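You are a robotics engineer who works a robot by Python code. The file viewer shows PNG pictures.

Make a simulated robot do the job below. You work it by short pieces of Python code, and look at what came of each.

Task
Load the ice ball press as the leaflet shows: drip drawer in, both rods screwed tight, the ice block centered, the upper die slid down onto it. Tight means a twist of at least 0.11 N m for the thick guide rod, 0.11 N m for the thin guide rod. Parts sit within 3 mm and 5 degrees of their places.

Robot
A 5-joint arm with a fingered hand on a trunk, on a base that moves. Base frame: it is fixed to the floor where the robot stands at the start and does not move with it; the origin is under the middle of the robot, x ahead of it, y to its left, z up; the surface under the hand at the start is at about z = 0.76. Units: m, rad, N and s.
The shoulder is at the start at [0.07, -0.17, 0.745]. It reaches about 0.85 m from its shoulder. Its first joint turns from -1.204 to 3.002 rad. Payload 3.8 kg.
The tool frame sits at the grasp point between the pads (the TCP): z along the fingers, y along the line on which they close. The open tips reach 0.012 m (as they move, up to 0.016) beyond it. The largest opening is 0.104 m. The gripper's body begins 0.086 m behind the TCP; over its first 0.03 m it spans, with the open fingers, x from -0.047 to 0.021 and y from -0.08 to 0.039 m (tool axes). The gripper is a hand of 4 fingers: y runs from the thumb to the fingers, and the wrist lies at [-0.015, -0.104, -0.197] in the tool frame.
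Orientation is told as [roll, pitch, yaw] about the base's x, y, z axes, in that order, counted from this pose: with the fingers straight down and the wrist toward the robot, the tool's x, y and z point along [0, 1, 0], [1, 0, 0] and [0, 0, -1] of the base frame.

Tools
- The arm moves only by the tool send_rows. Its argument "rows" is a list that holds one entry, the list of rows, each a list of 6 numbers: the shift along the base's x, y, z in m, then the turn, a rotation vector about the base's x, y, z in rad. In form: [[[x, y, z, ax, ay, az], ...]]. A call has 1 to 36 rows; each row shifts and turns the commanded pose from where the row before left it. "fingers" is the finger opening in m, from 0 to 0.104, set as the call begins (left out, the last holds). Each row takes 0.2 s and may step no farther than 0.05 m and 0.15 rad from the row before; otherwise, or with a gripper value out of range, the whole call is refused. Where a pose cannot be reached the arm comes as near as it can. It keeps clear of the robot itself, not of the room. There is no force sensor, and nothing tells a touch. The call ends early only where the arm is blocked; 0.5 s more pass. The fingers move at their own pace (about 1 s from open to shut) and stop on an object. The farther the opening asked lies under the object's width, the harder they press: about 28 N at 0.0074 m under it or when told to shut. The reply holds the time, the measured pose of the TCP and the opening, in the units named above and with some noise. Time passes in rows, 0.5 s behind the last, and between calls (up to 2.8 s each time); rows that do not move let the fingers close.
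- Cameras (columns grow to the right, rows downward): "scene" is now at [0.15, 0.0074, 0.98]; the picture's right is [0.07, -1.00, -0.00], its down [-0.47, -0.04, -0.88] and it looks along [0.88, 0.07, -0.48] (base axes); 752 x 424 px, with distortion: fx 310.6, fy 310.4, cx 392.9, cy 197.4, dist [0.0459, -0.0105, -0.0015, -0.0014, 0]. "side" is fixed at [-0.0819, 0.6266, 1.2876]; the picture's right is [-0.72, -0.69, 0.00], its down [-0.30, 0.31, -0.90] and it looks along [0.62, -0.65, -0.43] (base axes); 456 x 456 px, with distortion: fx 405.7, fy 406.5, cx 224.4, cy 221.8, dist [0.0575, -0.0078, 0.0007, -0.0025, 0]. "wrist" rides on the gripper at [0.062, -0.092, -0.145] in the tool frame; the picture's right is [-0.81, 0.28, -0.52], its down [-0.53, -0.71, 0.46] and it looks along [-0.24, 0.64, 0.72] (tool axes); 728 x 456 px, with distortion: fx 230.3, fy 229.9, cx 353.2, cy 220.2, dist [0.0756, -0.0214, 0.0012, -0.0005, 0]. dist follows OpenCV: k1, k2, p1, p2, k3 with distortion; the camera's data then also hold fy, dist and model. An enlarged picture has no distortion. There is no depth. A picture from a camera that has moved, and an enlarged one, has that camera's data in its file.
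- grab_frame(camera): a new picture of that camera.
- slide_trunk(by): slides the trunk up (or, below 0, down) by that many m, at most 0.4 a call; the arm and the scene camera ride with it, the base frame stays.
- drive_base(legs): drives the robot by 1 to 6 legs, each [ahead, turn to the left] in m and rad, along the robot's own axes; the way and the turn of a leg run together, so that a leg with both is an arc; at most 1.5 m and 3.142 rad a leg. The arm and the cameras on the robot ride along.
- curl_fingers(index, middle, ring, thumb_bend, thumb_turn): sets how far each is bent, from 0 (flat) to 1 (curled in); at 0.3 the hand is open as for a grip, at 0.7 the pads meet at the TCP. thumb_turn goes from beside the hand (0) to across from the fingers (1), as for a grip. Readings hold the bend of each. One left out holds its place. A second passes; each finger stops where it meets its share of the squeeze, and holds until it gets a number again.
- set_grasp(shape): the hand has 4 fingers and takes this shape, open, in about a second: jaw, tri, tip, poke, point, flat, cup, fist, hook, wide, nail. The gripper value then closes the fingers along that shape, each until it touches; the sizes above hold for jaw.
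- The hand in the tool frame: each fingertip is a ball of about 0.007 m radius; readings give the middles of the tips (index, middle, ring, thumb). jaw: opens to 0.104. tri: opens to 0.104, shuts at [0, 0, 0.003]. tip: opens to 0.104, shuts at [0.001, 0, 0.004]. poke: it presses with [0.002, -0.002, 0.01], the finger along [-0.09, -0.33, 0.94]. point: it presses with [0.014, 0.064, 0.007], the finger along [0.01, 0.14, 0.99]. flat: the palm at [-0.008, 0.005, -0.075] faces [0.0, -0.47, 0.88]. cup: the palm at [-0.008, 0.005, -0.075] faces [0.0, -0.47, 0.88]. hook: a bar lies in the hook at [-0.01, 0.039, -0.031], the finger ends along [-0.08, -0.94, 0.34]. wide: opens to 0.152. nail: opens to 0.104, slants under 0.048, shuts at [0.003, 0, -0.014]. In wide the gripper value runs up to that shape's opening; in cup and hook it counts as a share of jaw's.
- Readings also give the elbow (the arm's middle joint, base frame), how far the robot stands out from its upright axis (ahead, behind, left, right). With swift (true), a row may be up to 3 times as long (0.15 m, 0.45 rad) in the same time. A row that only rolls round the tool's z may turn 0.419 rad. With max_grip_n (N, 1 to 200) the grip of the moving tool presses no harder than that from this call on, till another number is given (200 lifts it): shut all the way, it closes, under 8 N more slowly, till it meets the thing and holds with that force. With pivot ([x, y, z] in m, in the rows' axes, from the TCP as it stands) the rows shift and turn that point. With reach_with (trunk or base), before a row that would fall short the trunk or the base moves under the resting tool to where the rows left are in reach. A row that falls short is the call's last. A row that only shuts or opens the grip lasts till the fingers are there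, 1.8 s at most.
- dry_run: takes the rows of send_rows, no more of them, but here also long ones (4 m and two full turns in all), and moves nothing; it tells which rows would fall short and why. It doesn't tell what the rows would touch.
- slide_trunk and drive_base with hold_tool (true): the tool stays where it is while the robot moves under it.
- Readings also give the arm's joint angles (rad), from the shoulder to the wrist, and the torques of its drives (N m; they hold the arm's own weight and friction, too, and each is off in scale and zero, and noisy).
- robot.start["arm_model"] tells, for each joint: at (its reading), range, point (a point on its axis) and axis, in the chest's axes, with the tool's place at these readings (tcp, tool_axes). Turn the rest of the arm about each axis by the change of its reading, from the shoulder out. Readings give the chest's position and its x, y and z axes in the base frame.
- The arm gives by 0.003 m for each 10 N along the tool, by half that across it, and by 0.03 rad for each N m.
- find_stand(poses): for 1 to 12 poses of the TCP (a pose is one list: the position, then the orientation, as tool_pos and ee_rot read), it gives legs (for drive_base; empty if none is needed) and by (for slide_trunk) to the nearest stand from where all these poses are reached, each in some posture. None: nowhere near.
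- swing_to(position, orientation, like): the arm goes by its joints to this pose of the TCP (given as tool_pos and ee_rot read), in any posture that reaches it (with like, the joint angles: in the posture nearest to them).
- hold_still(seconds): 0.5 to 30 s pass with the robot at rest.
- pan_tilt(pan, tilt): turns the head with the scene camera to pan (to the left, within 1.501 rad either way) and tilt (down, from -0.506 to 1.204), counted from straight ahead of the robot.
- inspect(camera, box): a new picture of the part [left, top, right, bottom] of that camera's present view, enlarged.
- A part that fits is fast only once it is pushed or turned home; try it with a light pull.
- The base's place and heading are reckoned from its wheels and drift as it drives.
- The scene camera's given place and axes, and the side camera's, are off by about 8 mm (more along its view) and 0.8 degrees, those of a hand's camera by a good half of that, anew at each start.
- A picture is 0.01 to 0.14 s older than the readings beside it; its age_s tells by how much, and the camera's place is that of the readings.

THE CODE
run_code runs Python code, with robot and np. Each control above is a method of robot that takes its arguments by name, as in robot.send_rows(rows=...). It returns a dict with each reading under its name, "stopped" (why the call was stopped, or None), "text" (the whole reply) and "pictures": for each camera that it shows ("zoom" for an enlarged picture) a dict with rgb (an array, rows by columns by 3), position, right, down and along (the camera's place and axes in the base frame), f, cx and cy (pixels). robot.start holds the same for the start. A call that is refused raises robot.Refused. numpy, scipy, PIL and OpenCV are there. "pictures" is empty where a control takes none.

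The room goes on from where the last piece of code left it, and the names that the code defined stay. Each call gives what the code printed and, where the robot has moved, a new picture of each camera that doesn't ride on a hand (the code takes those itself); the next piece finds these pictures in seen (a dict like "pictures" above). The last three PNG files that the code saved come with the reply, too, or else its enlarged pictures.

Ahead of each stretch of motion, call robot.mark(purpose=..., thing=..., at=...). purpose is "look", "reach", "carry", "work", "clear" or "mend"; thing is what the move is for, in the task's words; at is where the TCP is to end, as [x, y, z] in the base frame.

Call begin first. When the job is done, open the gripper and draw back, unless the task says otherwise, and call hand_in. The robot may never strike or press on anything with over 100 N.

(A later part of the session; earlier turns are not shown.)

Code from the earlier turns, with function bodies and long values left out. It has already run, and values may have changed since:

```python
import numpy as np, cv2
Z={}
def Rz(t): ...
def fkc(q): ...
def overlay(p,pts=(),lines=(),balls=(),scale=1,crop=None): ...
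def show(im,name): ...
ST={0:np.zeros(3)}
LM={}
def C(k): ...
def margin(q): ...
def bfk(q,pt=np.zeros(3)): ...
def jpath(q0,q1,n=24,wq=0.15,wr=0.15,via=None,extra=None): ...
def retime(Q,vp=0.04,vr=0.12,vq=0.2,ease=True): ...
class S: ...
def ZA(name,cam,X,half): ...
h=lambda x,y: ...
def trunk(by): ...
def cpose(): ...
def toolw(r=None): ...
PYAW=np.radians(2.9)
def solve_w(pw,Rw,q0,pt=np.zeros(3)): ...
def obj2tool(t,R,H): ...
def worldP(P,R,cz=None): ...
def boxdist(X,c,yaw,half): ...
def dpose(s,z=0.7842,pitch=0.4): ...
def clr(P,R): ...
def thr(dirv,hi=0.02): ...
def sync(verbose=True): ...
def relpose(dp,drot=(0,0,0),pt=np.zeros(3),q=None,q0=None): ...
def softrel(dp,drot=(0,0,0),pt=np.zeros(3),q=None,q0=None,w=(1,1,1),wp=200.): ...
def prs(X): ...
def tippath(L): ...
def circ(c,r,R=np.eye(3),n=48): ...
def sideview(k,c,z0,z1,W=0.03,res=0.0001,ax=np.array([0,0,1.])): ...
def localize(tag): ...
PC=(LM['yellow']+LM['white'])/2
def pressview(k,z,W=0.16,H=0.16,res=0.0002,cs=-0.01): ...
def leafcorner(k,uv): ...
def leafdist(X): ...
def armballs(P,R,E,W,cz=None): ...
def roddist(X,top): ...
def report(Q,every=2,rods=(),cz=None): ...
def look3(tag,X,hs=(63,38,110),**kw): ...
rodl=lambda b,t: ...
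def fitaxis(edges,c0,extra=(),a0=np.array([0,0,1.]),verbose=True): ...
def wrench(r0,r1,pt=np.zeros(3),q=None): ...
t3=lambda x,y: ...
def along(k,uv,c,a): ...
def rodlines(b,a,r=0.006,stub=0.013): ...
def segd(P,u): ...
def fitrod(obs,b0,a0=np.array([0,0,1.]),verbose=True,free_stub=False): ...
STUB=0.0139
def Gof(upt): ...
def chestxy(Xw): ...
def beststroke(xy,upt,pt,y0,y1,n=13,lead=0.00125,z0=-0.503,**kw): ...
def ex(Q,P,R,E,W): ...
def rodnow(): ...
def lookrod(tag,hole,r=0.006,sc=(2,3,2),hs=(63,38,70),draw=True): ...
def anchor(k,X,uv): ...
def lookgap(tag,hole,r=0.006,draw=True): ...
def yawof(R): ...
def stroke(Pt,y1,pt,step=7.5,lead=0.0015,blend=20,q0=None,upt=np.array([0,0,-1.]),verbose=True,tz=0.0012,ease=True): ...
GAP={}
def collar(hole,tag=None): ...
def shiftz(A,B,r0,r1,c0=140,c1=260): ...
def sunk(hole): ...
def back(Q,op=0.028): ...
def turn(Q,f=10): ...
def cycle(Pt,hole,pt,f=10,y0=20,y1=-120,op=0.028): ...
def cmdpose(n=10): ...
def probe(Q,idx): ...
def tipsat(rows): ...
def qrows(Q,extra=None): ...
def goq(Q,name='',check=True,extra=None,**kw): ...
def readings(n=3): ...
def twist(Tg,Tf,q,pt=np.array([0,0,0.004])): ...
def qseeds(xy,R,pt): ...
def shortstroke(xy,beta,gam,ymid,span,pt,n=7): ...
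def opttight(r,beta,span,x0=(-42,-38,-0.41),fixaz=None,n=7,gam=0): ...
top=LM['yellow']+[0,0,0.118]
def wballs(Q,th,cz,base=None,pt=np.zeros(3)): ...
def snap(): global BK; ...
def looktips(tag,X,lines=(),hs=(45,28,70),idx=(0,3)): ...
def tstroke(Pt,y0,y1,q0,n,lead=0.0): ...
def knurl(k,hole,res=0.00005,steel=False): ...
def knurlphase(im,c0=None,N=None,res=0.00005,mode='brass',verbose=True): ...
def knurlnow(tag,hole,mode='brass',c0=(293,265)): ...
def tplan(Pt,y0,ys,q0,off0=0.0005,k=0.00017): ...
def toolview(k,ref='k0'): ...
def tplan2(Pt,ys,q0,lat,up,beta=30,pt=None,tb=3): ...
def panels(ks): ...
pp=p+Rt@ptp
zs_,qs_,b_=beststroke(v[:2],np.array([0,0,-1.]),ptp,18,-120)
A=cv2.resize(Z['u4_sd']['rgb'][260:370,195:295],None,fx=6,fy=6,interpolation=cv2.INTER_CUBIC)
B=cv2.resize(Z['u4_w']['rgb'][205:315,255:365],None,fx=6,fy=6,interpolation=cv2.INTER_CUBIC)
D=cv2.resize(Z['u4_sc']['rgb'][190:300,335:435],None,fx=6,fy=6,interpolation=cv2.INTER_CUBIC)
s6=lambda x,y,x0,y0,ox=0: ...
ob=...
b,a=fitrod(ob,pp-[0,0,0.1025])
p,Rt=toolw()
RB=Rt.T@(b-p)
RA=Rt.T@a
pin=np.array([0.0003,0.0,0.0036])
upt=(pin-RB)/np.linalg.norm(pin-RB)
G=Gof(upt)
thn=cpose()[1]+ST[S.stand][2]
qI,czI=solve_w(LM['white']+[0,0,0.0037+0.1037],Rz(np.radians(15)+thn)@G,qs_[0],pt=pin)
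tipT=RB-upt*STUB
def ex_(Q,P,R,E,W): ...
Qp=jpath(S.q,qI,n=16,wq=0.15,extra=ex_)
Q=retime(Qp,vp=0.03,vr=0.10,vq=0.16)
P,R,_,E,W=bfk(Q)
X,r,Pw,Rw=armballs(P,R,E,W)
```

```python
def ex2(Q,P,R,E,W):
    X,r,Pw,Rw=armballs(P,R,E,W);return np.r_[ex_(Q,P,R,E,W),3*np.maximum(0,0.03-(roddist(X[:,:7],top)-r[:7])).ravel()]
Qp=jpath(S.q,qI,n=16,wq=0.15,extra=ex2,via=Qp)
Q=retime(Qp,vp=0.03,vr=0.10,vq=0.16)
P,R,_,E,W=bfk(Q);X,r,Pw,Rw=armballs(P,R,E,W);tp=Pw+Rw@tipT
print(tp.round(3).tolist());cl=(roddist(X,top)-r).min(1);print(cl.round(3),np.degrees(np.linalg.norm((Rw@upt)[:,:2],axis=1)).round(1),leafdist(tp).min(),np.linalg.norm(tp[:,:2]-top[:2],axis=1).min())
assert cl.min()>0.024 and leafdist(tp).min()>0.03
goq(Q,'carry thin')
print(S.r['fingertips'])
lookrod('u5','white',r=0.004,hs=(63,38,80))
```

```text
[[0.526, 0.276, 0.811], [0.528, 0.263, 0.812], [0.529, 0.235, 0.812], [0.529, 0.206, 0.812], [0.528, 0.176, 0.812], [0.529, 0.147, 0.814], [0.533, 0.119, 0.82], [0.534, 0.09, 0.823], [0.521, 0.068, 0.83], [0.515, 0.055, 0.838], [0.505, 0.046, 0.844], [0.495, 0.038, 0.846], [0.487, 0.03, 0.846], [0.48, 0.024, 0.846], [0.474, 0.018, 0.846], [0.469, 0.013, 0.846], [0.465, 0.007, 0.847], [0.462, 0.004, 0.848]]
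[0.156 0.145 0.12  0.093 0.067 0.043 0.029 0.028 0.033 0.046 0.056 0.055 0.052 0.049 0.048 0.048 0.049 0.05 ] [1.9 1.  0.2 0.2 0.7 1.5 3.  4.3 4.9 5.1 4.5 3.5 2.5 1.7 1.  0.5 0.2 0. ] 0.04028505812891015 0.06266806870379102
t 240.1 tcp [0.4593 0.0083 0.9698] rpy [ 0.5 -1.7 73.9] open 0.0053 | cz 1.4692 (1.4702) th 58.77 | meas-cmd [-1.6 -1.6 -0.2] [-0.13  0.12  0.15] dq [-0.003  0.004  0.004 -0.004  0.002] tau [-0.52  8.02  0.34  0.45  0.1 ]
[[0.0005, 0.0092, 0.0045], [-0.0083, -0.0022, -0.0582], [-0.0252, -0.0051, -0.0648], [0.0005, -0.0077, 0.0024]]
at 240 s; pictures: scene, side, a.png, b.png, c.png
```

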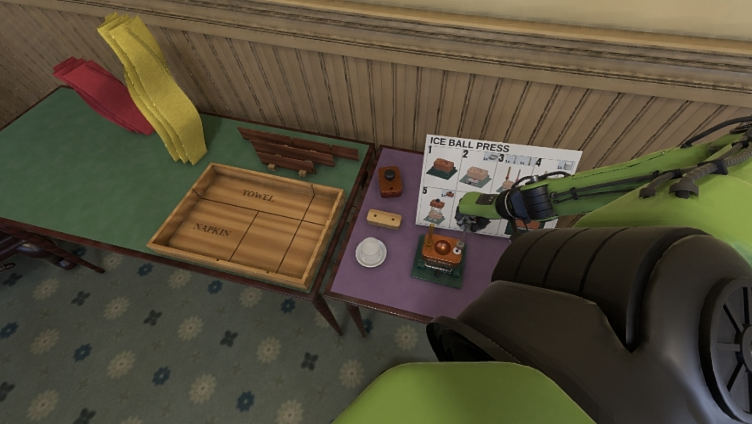

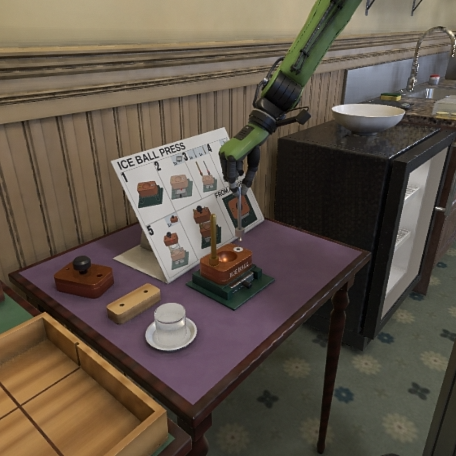

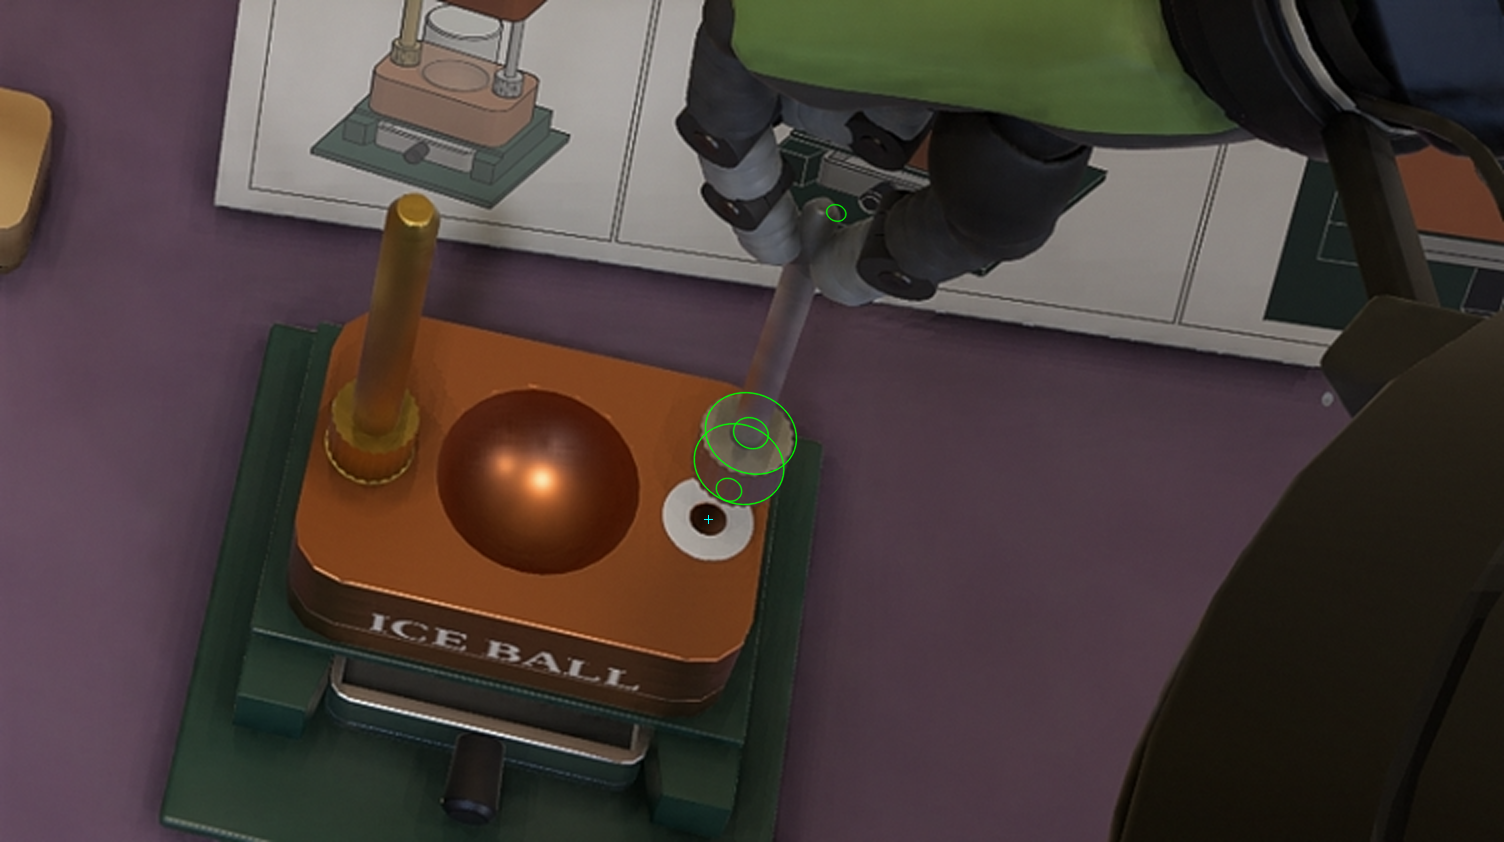

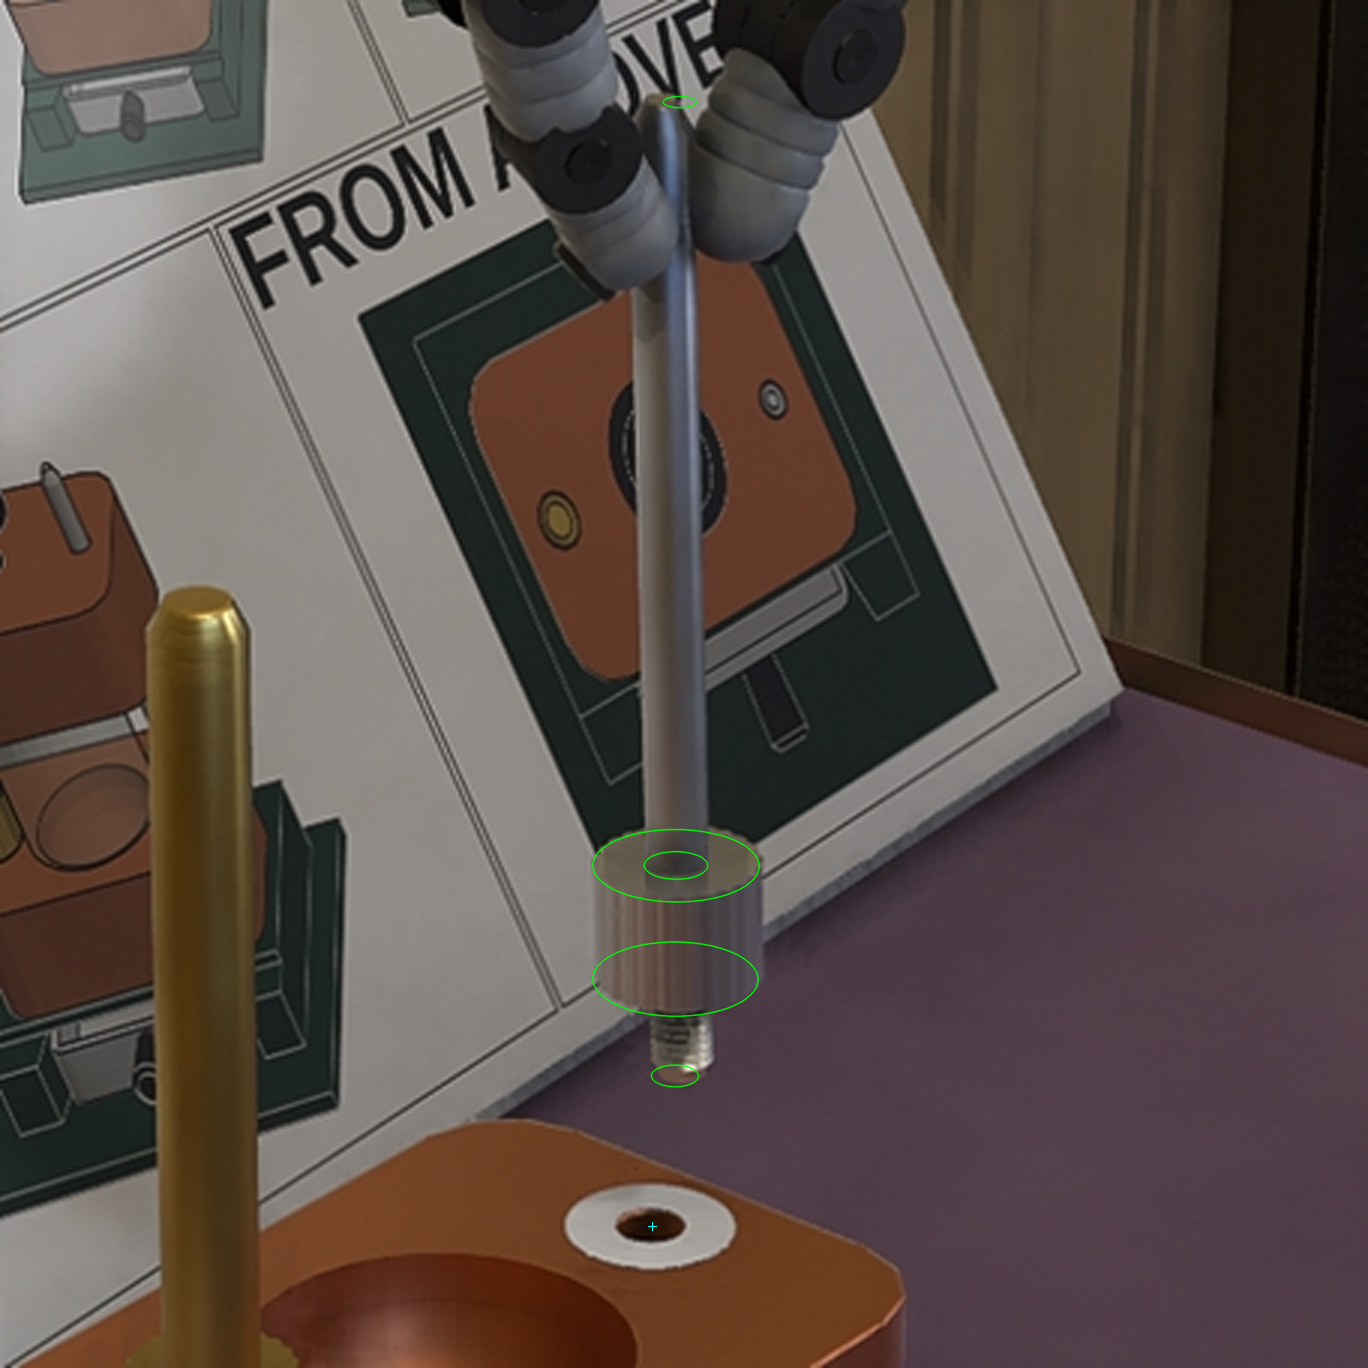

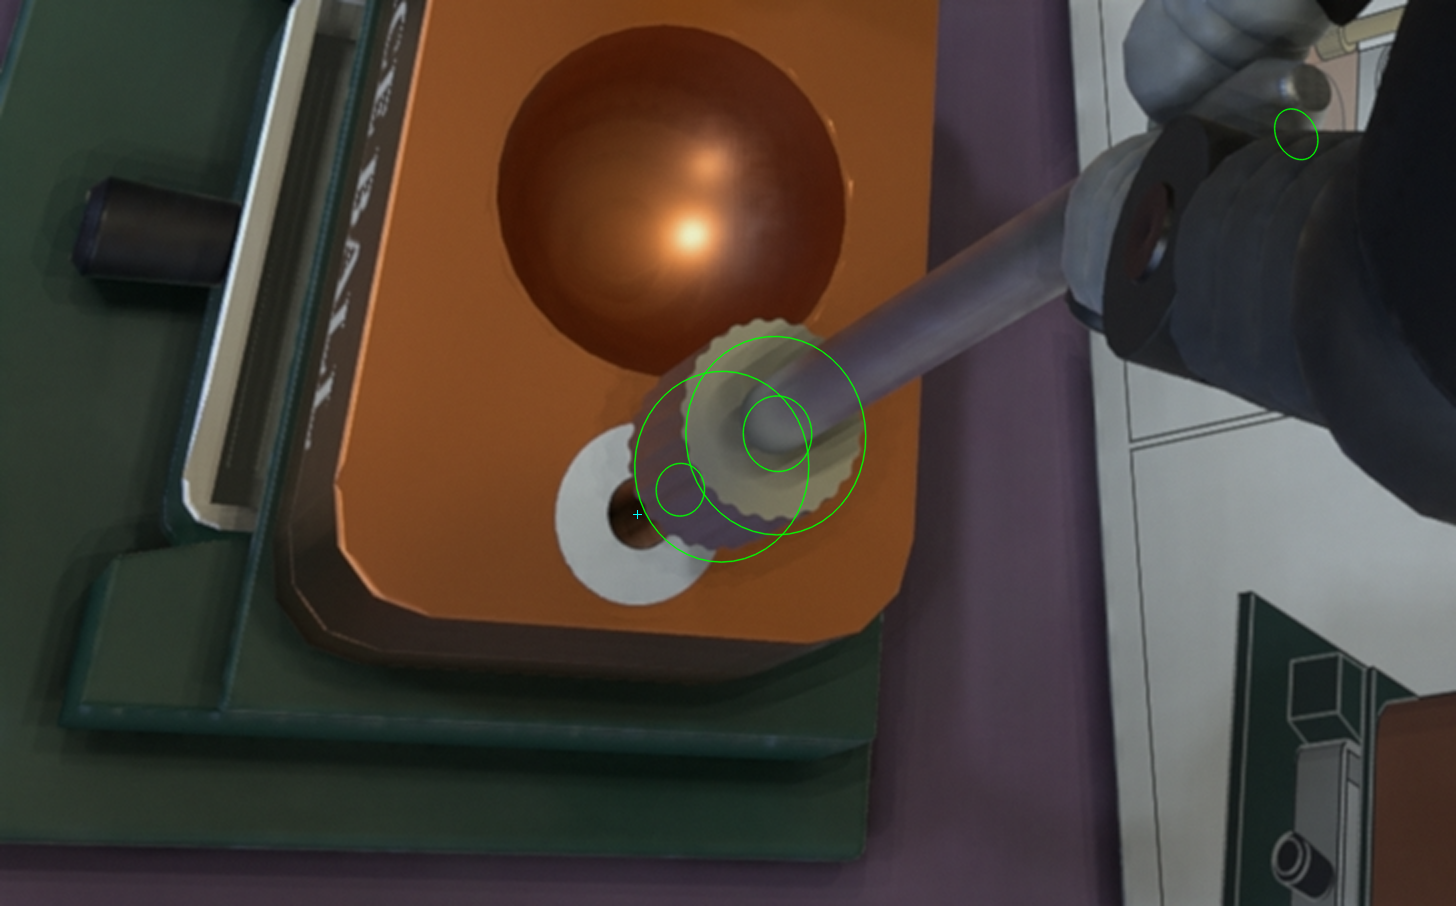

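```python
anchor('u5_sc',LM['white'],h(708.3,519.5));anchor('u5_sd',LM['white'],t3(650.5,1226));anchor('u5_w',LM['white'],h(638,513.5))
ob=[('u5_sd',t3(678,861),'p',0.016,0),('u5_sd',t3(661,100),'p',0.118,0),('u5_sd',t3(682,1074),'p','stub',0),
    ('u5_w',h(772,419),'p',0.016,0),('u5_w',h(1309,88),'p',0.118,0),
    ('u5_sc',h(748,431),'p',0.016,0),('u5_sc',h(824,208),'p',0.118,0)]
b,a=fitrod(ob,rodnow()[0]);p,Rt=toolw();print('collar',(b-LM['white'])*1000,'stub',(b-a*STUB-LM['white'])*1000,'top',(b+0.118*a-LM['white'])*1000,np.degrees(a[:2]))
RB2=Rt.T@(b-p);RA2=Rt.T@a;print(RB2,RA2,'at pinch',RB2+RA2*((0.0036-RB2[2])/RA2[2]))
ZA('u5_f','wrist',p,40)
show(np.hstack([toolview('u3_w','u5_f'),toolview('u4_w','u5_f'),toolview('u5_f','u5_f')]),'a.png')
ZA('u5_fs','side',p,20);ZA('u5_fc','scene',p,30);show(np.hstack([Z['u5_fs']['rgb'][:420],Z['u5_fc']['rgb'][:420]]),'b.png')
```

```text
anchor u5_sc [0.1 0.3]
anchor u5_sd [-0.5  0.2]
anchor u5_w [ 0.3 -0.3]
res [-0.1  0.  -0.  -0.2 -0.1 -0.4  0.1  0.1 -0.4  0.3 -0.2  0.8 -0.3 -0.4  0. ] stub 0.013902363396232076
collar [-3.1929 -1.2592 37.287 ] stub [-3.5784 -1.5139 23.3946] top [  0.0802   0.9023 155.2218] [1.5893 1.0496]
[ 0.0012 -0.0032  0.106 ] [-0.0133  0.0545 -0.9984] at pinch [-0.0002  0.0024  0.0036]
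at 240 s; pictures: b.png
```

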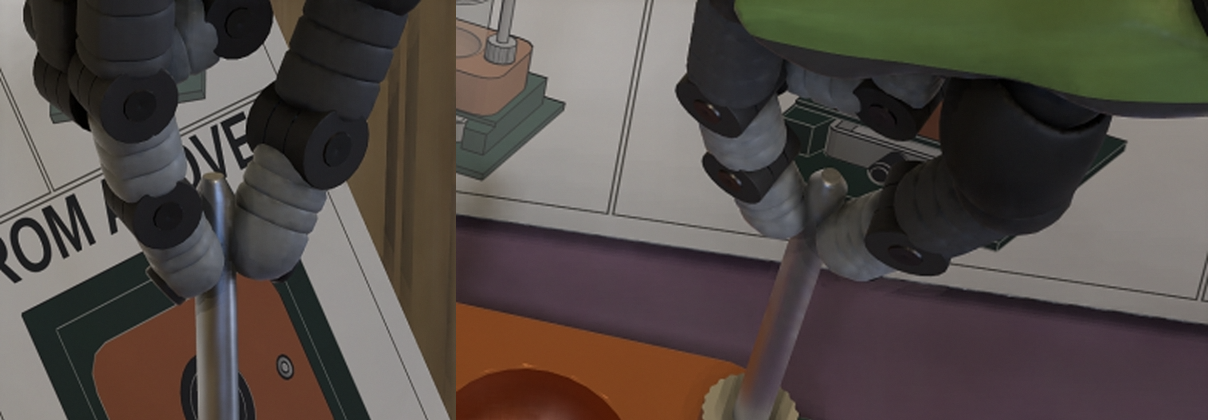

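```python
show(cv2.resize(np.hstack([toolview('u3_w','u5_f'),toolview('u4_w','u5_f'),toolview('u5_f','u5_f')]),None,fx=0.8,fy=0.8),'a.png')
RB,RA=RB2,RA2
# the rod in the frame of the commanded tool pose
P_,R_,_,_=fkc(S.q);Pw,Rw=worldP(P_[None],R_[None]);Pw,Rw=Pw[0],Rw[0]
RBc=Rw.T@(b-Pw);RAc=Rw.T@a;pinc=RBc+RAc*((0.0036-RBc[2])/RAc[2]);print(RBc,RAc,pinc)
for y in(22,20,18,15,12,10):
    q,cz=solve_w(LM['white']+[0,0,0.0037],Rz(np.radians(y)+thn)@Gof(RAc),S.q,pt=RBc);print(y,q.round(3),'cz %.4f'%cz,'zrel pinch %.4f'%bfk(q[None],pinc)[0][0,2],round(margin(q),2))
```

```text
[ 0.0025 -0.0055  0.1051] [-0.0147  0.0573 -0.9983] [0.001  0.0004 0.0036]
22 [-0.964  1.313  1.715  0.098  0.998] cz 1.4334 zrel pinch -0.5005 0.19
20 [-0.956  1.294  1.722  0.069  1.009] cz 1.4354 zrel pinch -0.5026 0.2
18 [-0.948  1.276  1.73   0.04   1.019] cz 1.4375 zrel pinch -0.5046 0.2
15 [-0.935  1.248  1.74  -0.004  1.034] cz 1.4405 zrel pinch -0.5077 0.22
12 [-0.922  1.219  1.751 -0.048  1.047] cz 1.4435 zrel pinch -0.5107 0.23
10 [-0.913  1.2    1.757 -0.078  1.056] cz 1.4456 zrel pinch -0.5127 0.24
at 240 s; pictures: a.png
```

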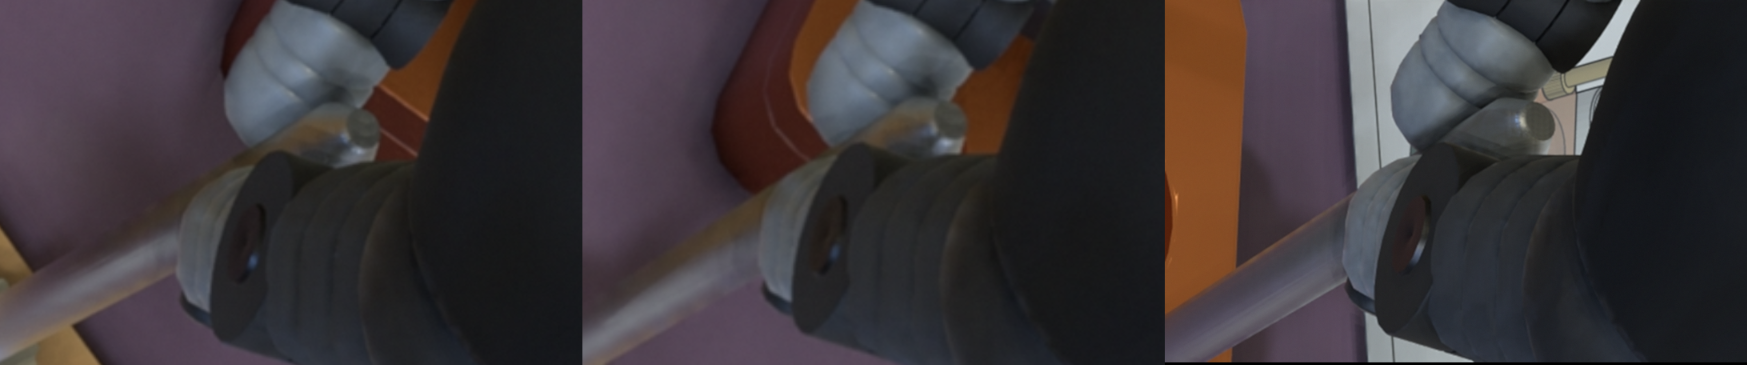

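```python
qI,czI=solve_w(LM['white']+[0,0,0.0037],Rz(np.radians(20)+thn)@Gof(RAc),S.q,pt=RBc)
goq(retime(np.array([S.q,qI]),vp=0.01,vr=0.05),'upright')
trunk(czI+0.0102+0.004-S.cz)
RB,RA=RBc,RAc
def rodcmd():
    P_,R_,_,_=fkc(S.q);Pw,Rw=worldP(P_[None],R_[None]);return Pw[0]+Rw[0]@RBc,Rw[0]@RAc
def lookthin(tag):
    b,a=rodcmd();Lr=rodlines(b,a,0.004,STUB)
    ZA(tag+'_sd','side',LM['white']+[0,0,0.02],20);ZA(tag+'_w','wrist',LM['white']+[0,0,0.02],62);ZA(tag+'_sc','scene',LM['white']+[0,0,0.03],40)
    for s,n,k in(('_sc','a.png',2),('_sd','b.png',2),('_w','c.png',2)):show(overlay(C(tag+s),scale=k,lines=Lr+[circ(LM['white'],0.0109)]),n)
lookthin('u6')
```

```text
t 240.9 tcp [0.46   0.0104 0.9708] rpy [-0.5 -3.2 78.9] open 0.0053 | cz 1.4692 (1.4687) th 58.77 | meas-cmd [-1.3  1.   0.6] [-0.06  0.35  0.15] dq [-0.004  0.01   0.004 -0.001  0.01 ] tau [-0.2   8.3   0.03  0.51  0.13]
t 241.9 tcp [0.4601 0.0103 0.952 ] rpy [-0.7 -3.1 78.8] open 0.0053 | cz 1.4496 (1.4505) th 58.77 | meas-cmd [-1.1  0.7  1.4] [-0.15  0.19  0.02] dq [-0.002  0.005  0.004 -0.003  0.005] tau [0.06 7.22 0.13 0.5  0.06]
at 242 s; pictures: scene, side, a.png, b.png, c.png
```

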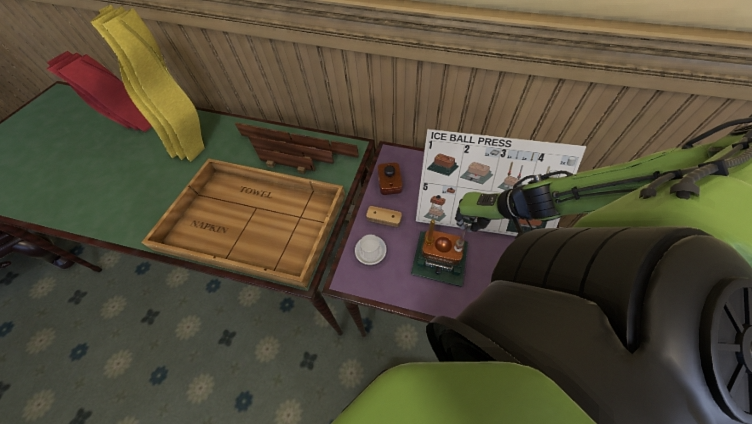

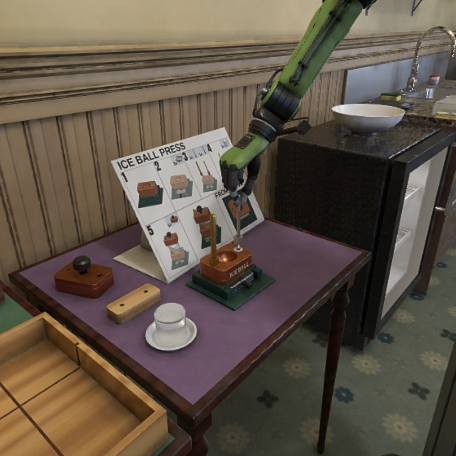

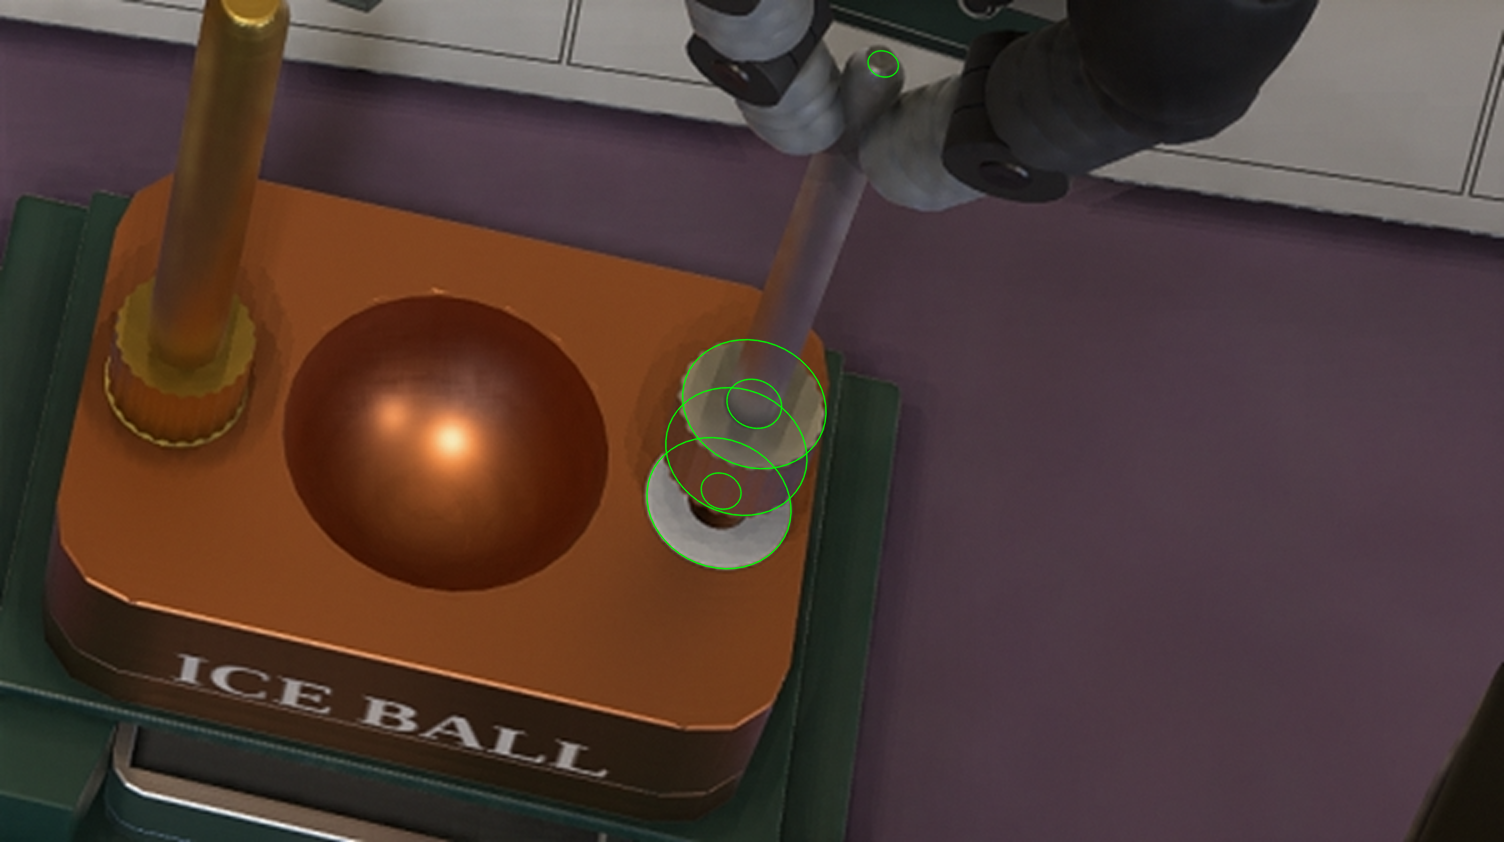

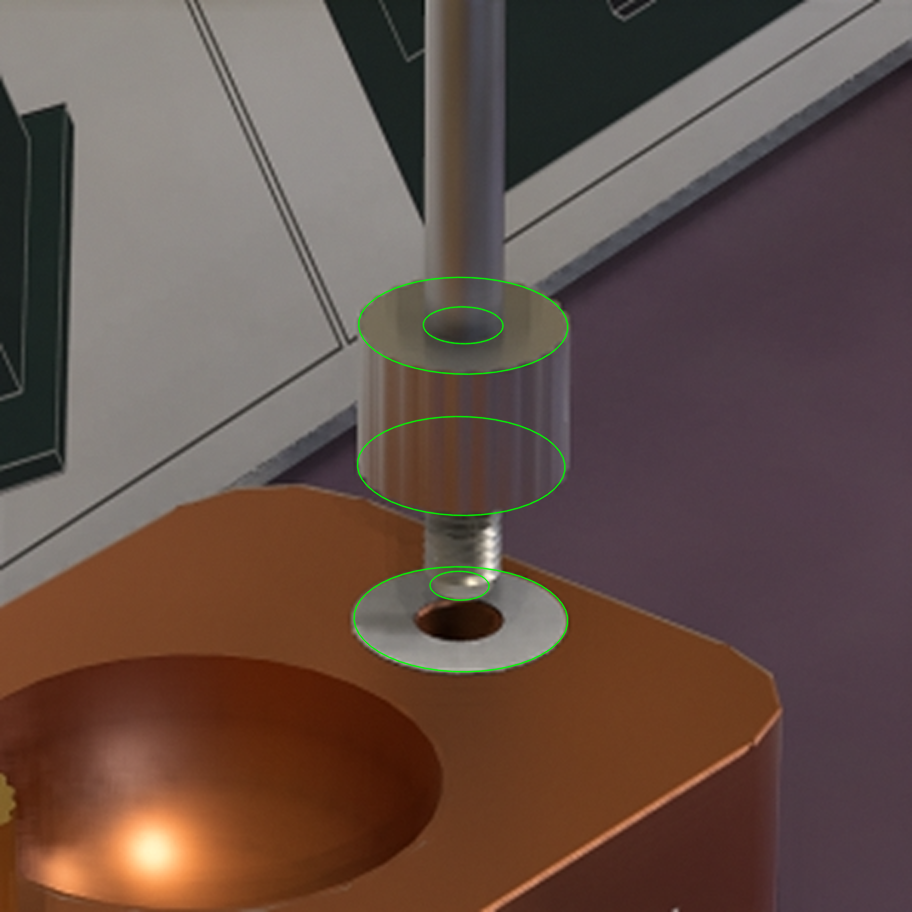

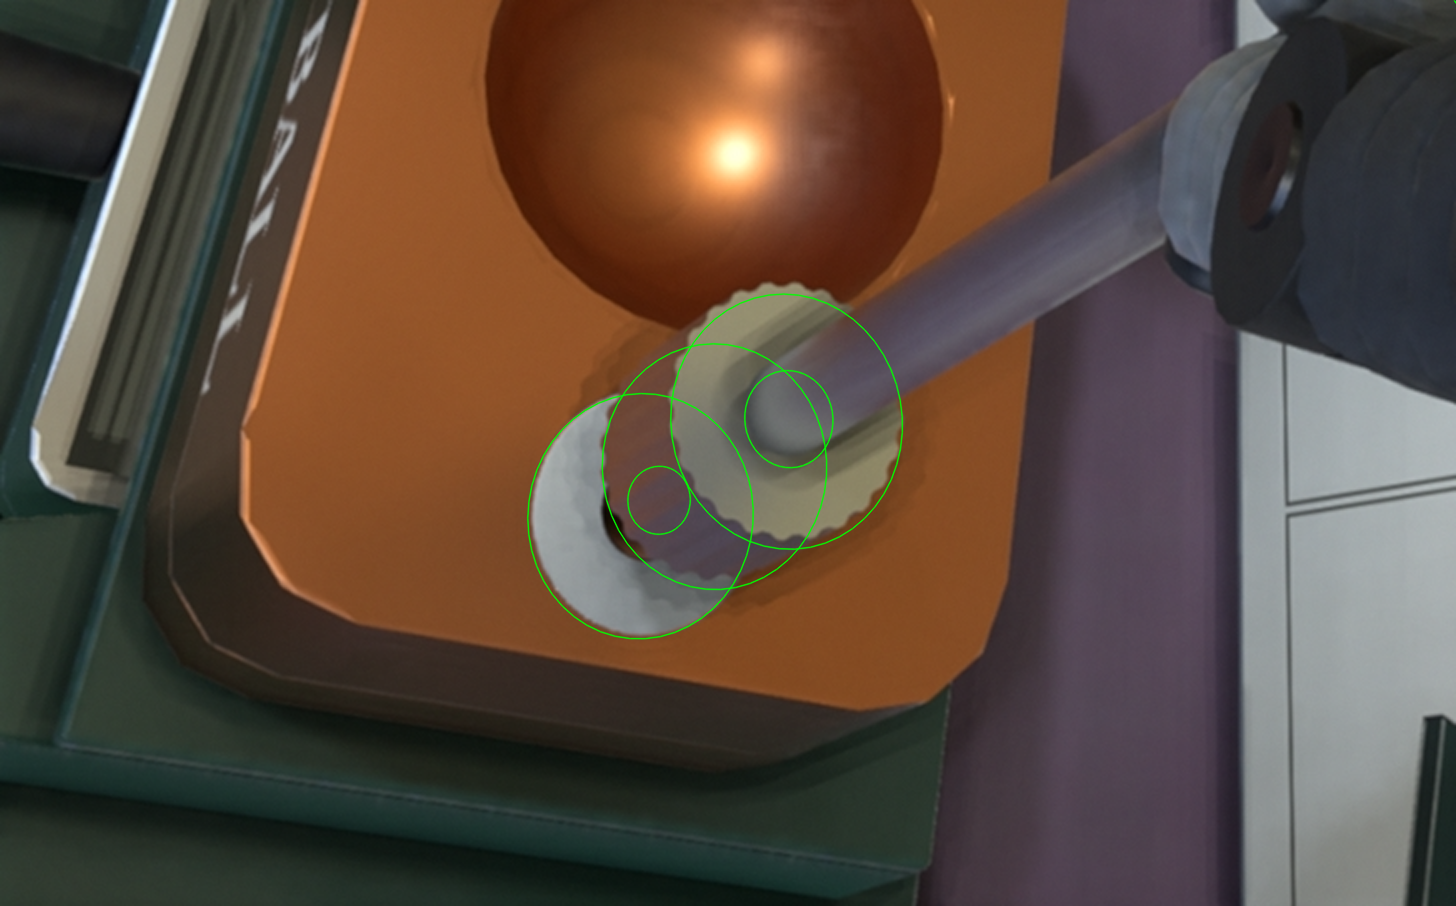

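```python
r0=S.r
trunk(-0.015)
print(S.r['fingertips'],wrench(r0,S.r))
GAP['white']=[];g0=collar('white')
lookthin('u7')
show(sideview('u7_sd',LM['white'],0.815,0.865,W=0.04,res=0.00007),'b.png')
```

```text
t 242.8 tcp [0.4599 0.0102 0.9362] rpy [-0.6 -3.1 78.8] open 0.0002 | cz 1.4346 (1.4348) th 58.77 | meas-cmd [-1.2  0.6  0.6] [-0.14  0.25  0.03] dq [-0.002  0.006  0.004 -0.003  0.009] tau [-0.71  7.11 -0.1   0.41  0.09]
[[0.001, 0.0057, 0.0043], [-0.0088, -0.0037, -0.0498], [-0.0252, -0.0072, -0.0565], [-0.0015, -0.0057, 0.0031]] (array([ 0.2098, -2.2518, -1.7485]), array([ 0.0211,  0.0698,  0.0251, -0.0272,  0.0337]))
at 243 s; pictures: scene, side, a.png, c.png, b.png
```

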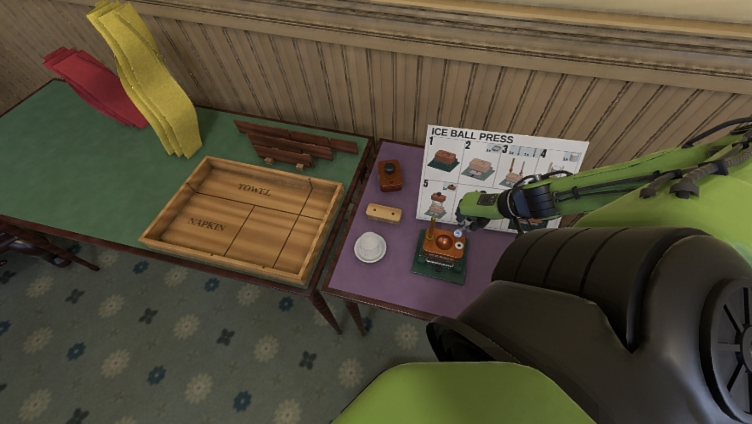

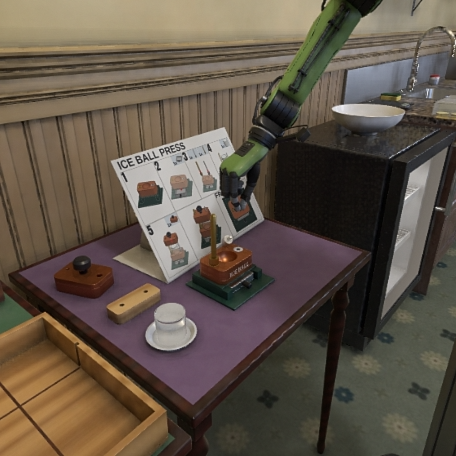

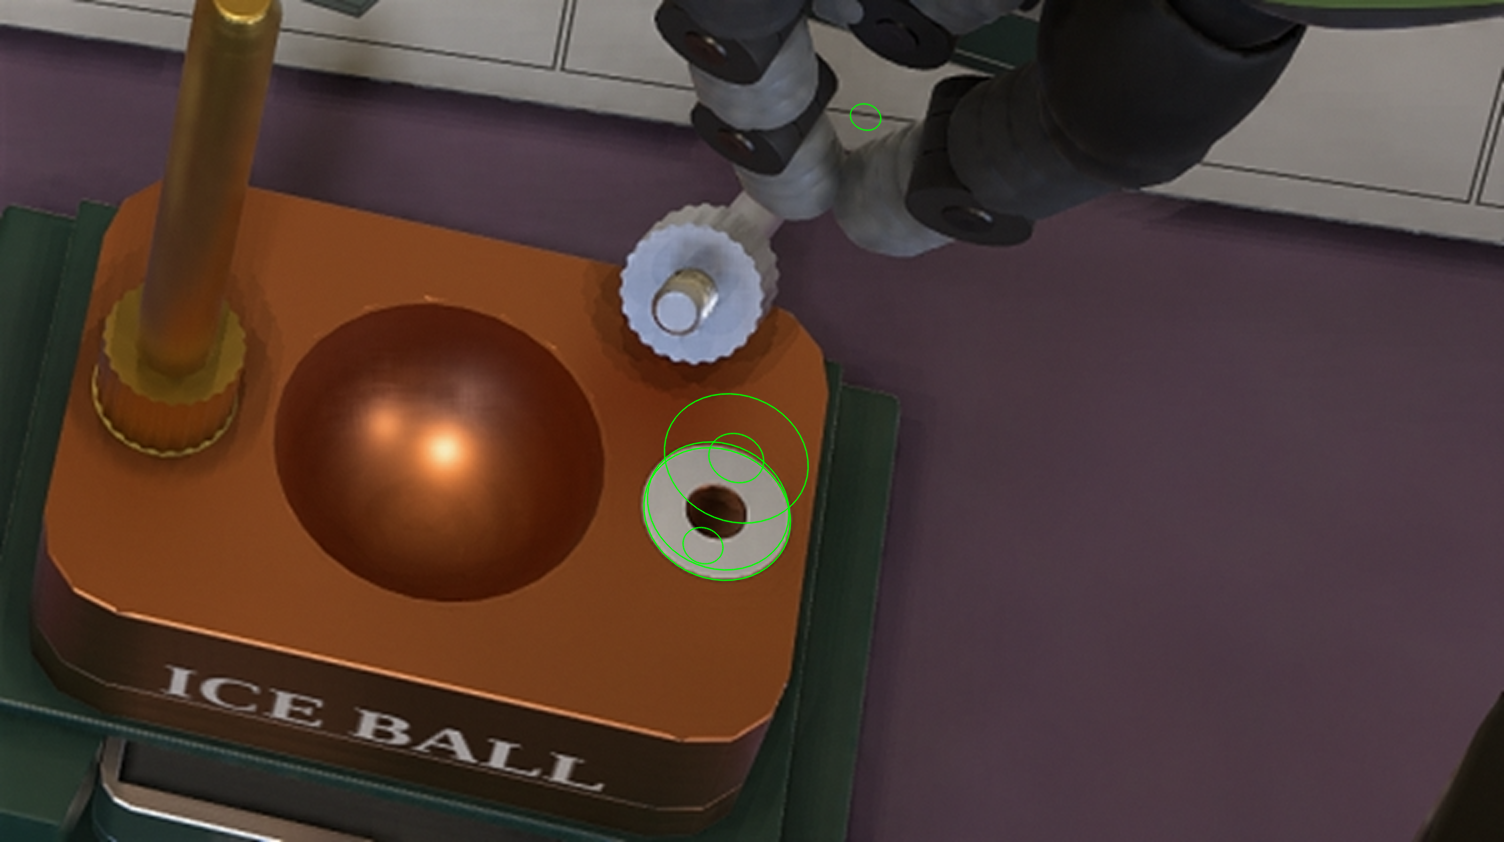

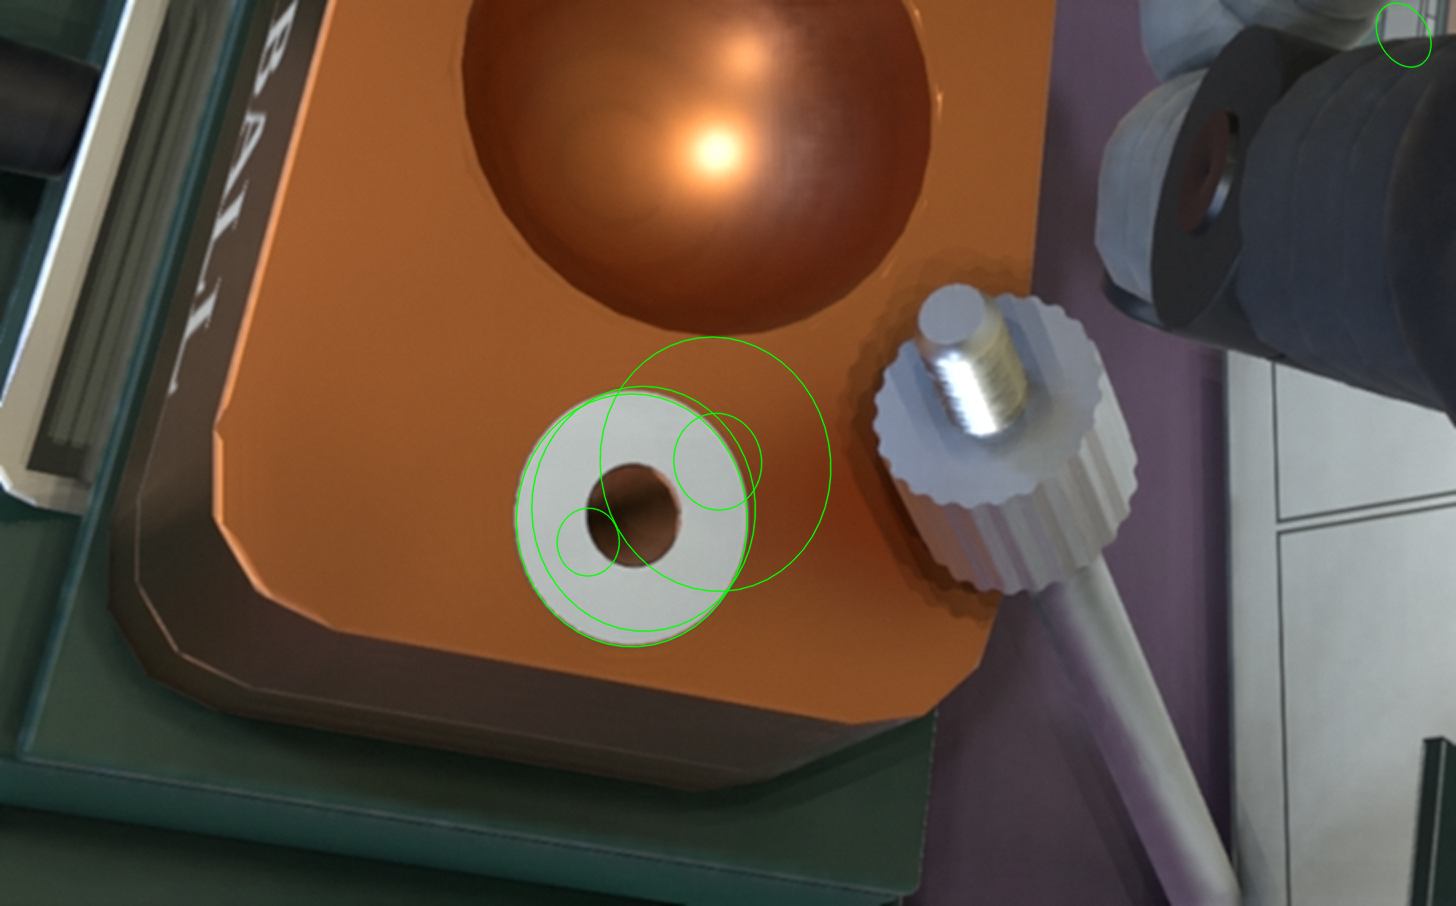

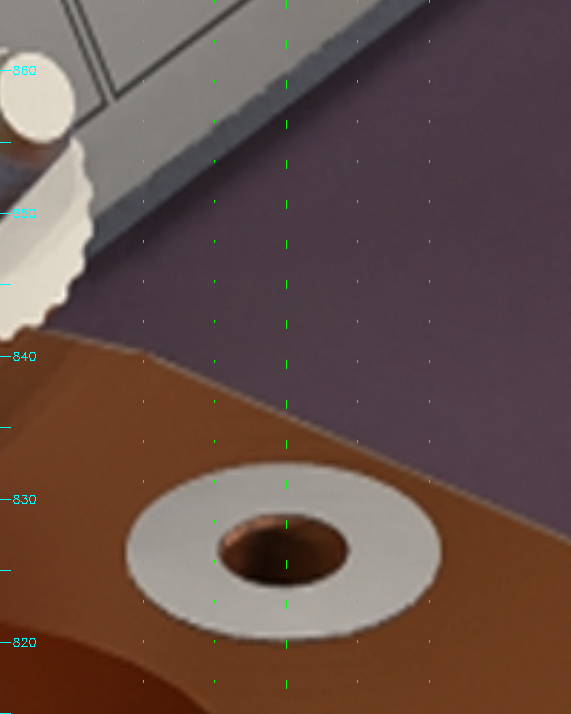

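```python
X0=np.array([0.53,-0.01,0.80])
ZA('m1_sc','scene',X0,63);ZA('m1_sd','side',X0,45);ZA('m1_w','wrist',X0,150)
for s,n in(('_sc','a.png'),('_sd','b.png'),('_w','c.png')):show(overlay(C('m1'+s),scale=2),n)
print(S.r['text'][:900])
```

```text
clock: 242.8
tool_pos: [0.4599, 0.0102, 0.9362]
ee_rot: [-0.011, -0.054, 1.375]
opening: 0.0002
shape: tip
bend: [0.7, 0.95, 0.96, 0.7, 1.0]
fingertips: [[0.001, 0.0057, 0.0043], [-0.0088, -0.0037, -0.0498], [-0.0252, -0.0072, -0.0565], [-0.0015, -0.0057, 0.0031]]
joint angles: [-0.958, 1.3, 0.0, 1.726, 0.0, 0.066, 1.018]
joint torques: [-0.71, 7.11, 0.73, -0.1, 0.01, 0.41, 0.09]
elbow: [0.3754, -0.2535, 1.3572]
trunk travel left (down, up): [-0.887, 0.053]
robot x, y, heading: [-0.055, -0.0067, 1.025]
stands out: [0.326, 0.272, 0.309, 0.566]
chest position: [-0.0562, -0.0086, 1.4348]
chest axes: [[0.5185, 0.8551, 0.0], [-0.8551, 0.5185, 0.0003], [0.0002, -0.0001, 1.0]]
head pan, tilt: [-0.721, 0.977]
at 243 s; pictures: a.png, b.png, c.png
```

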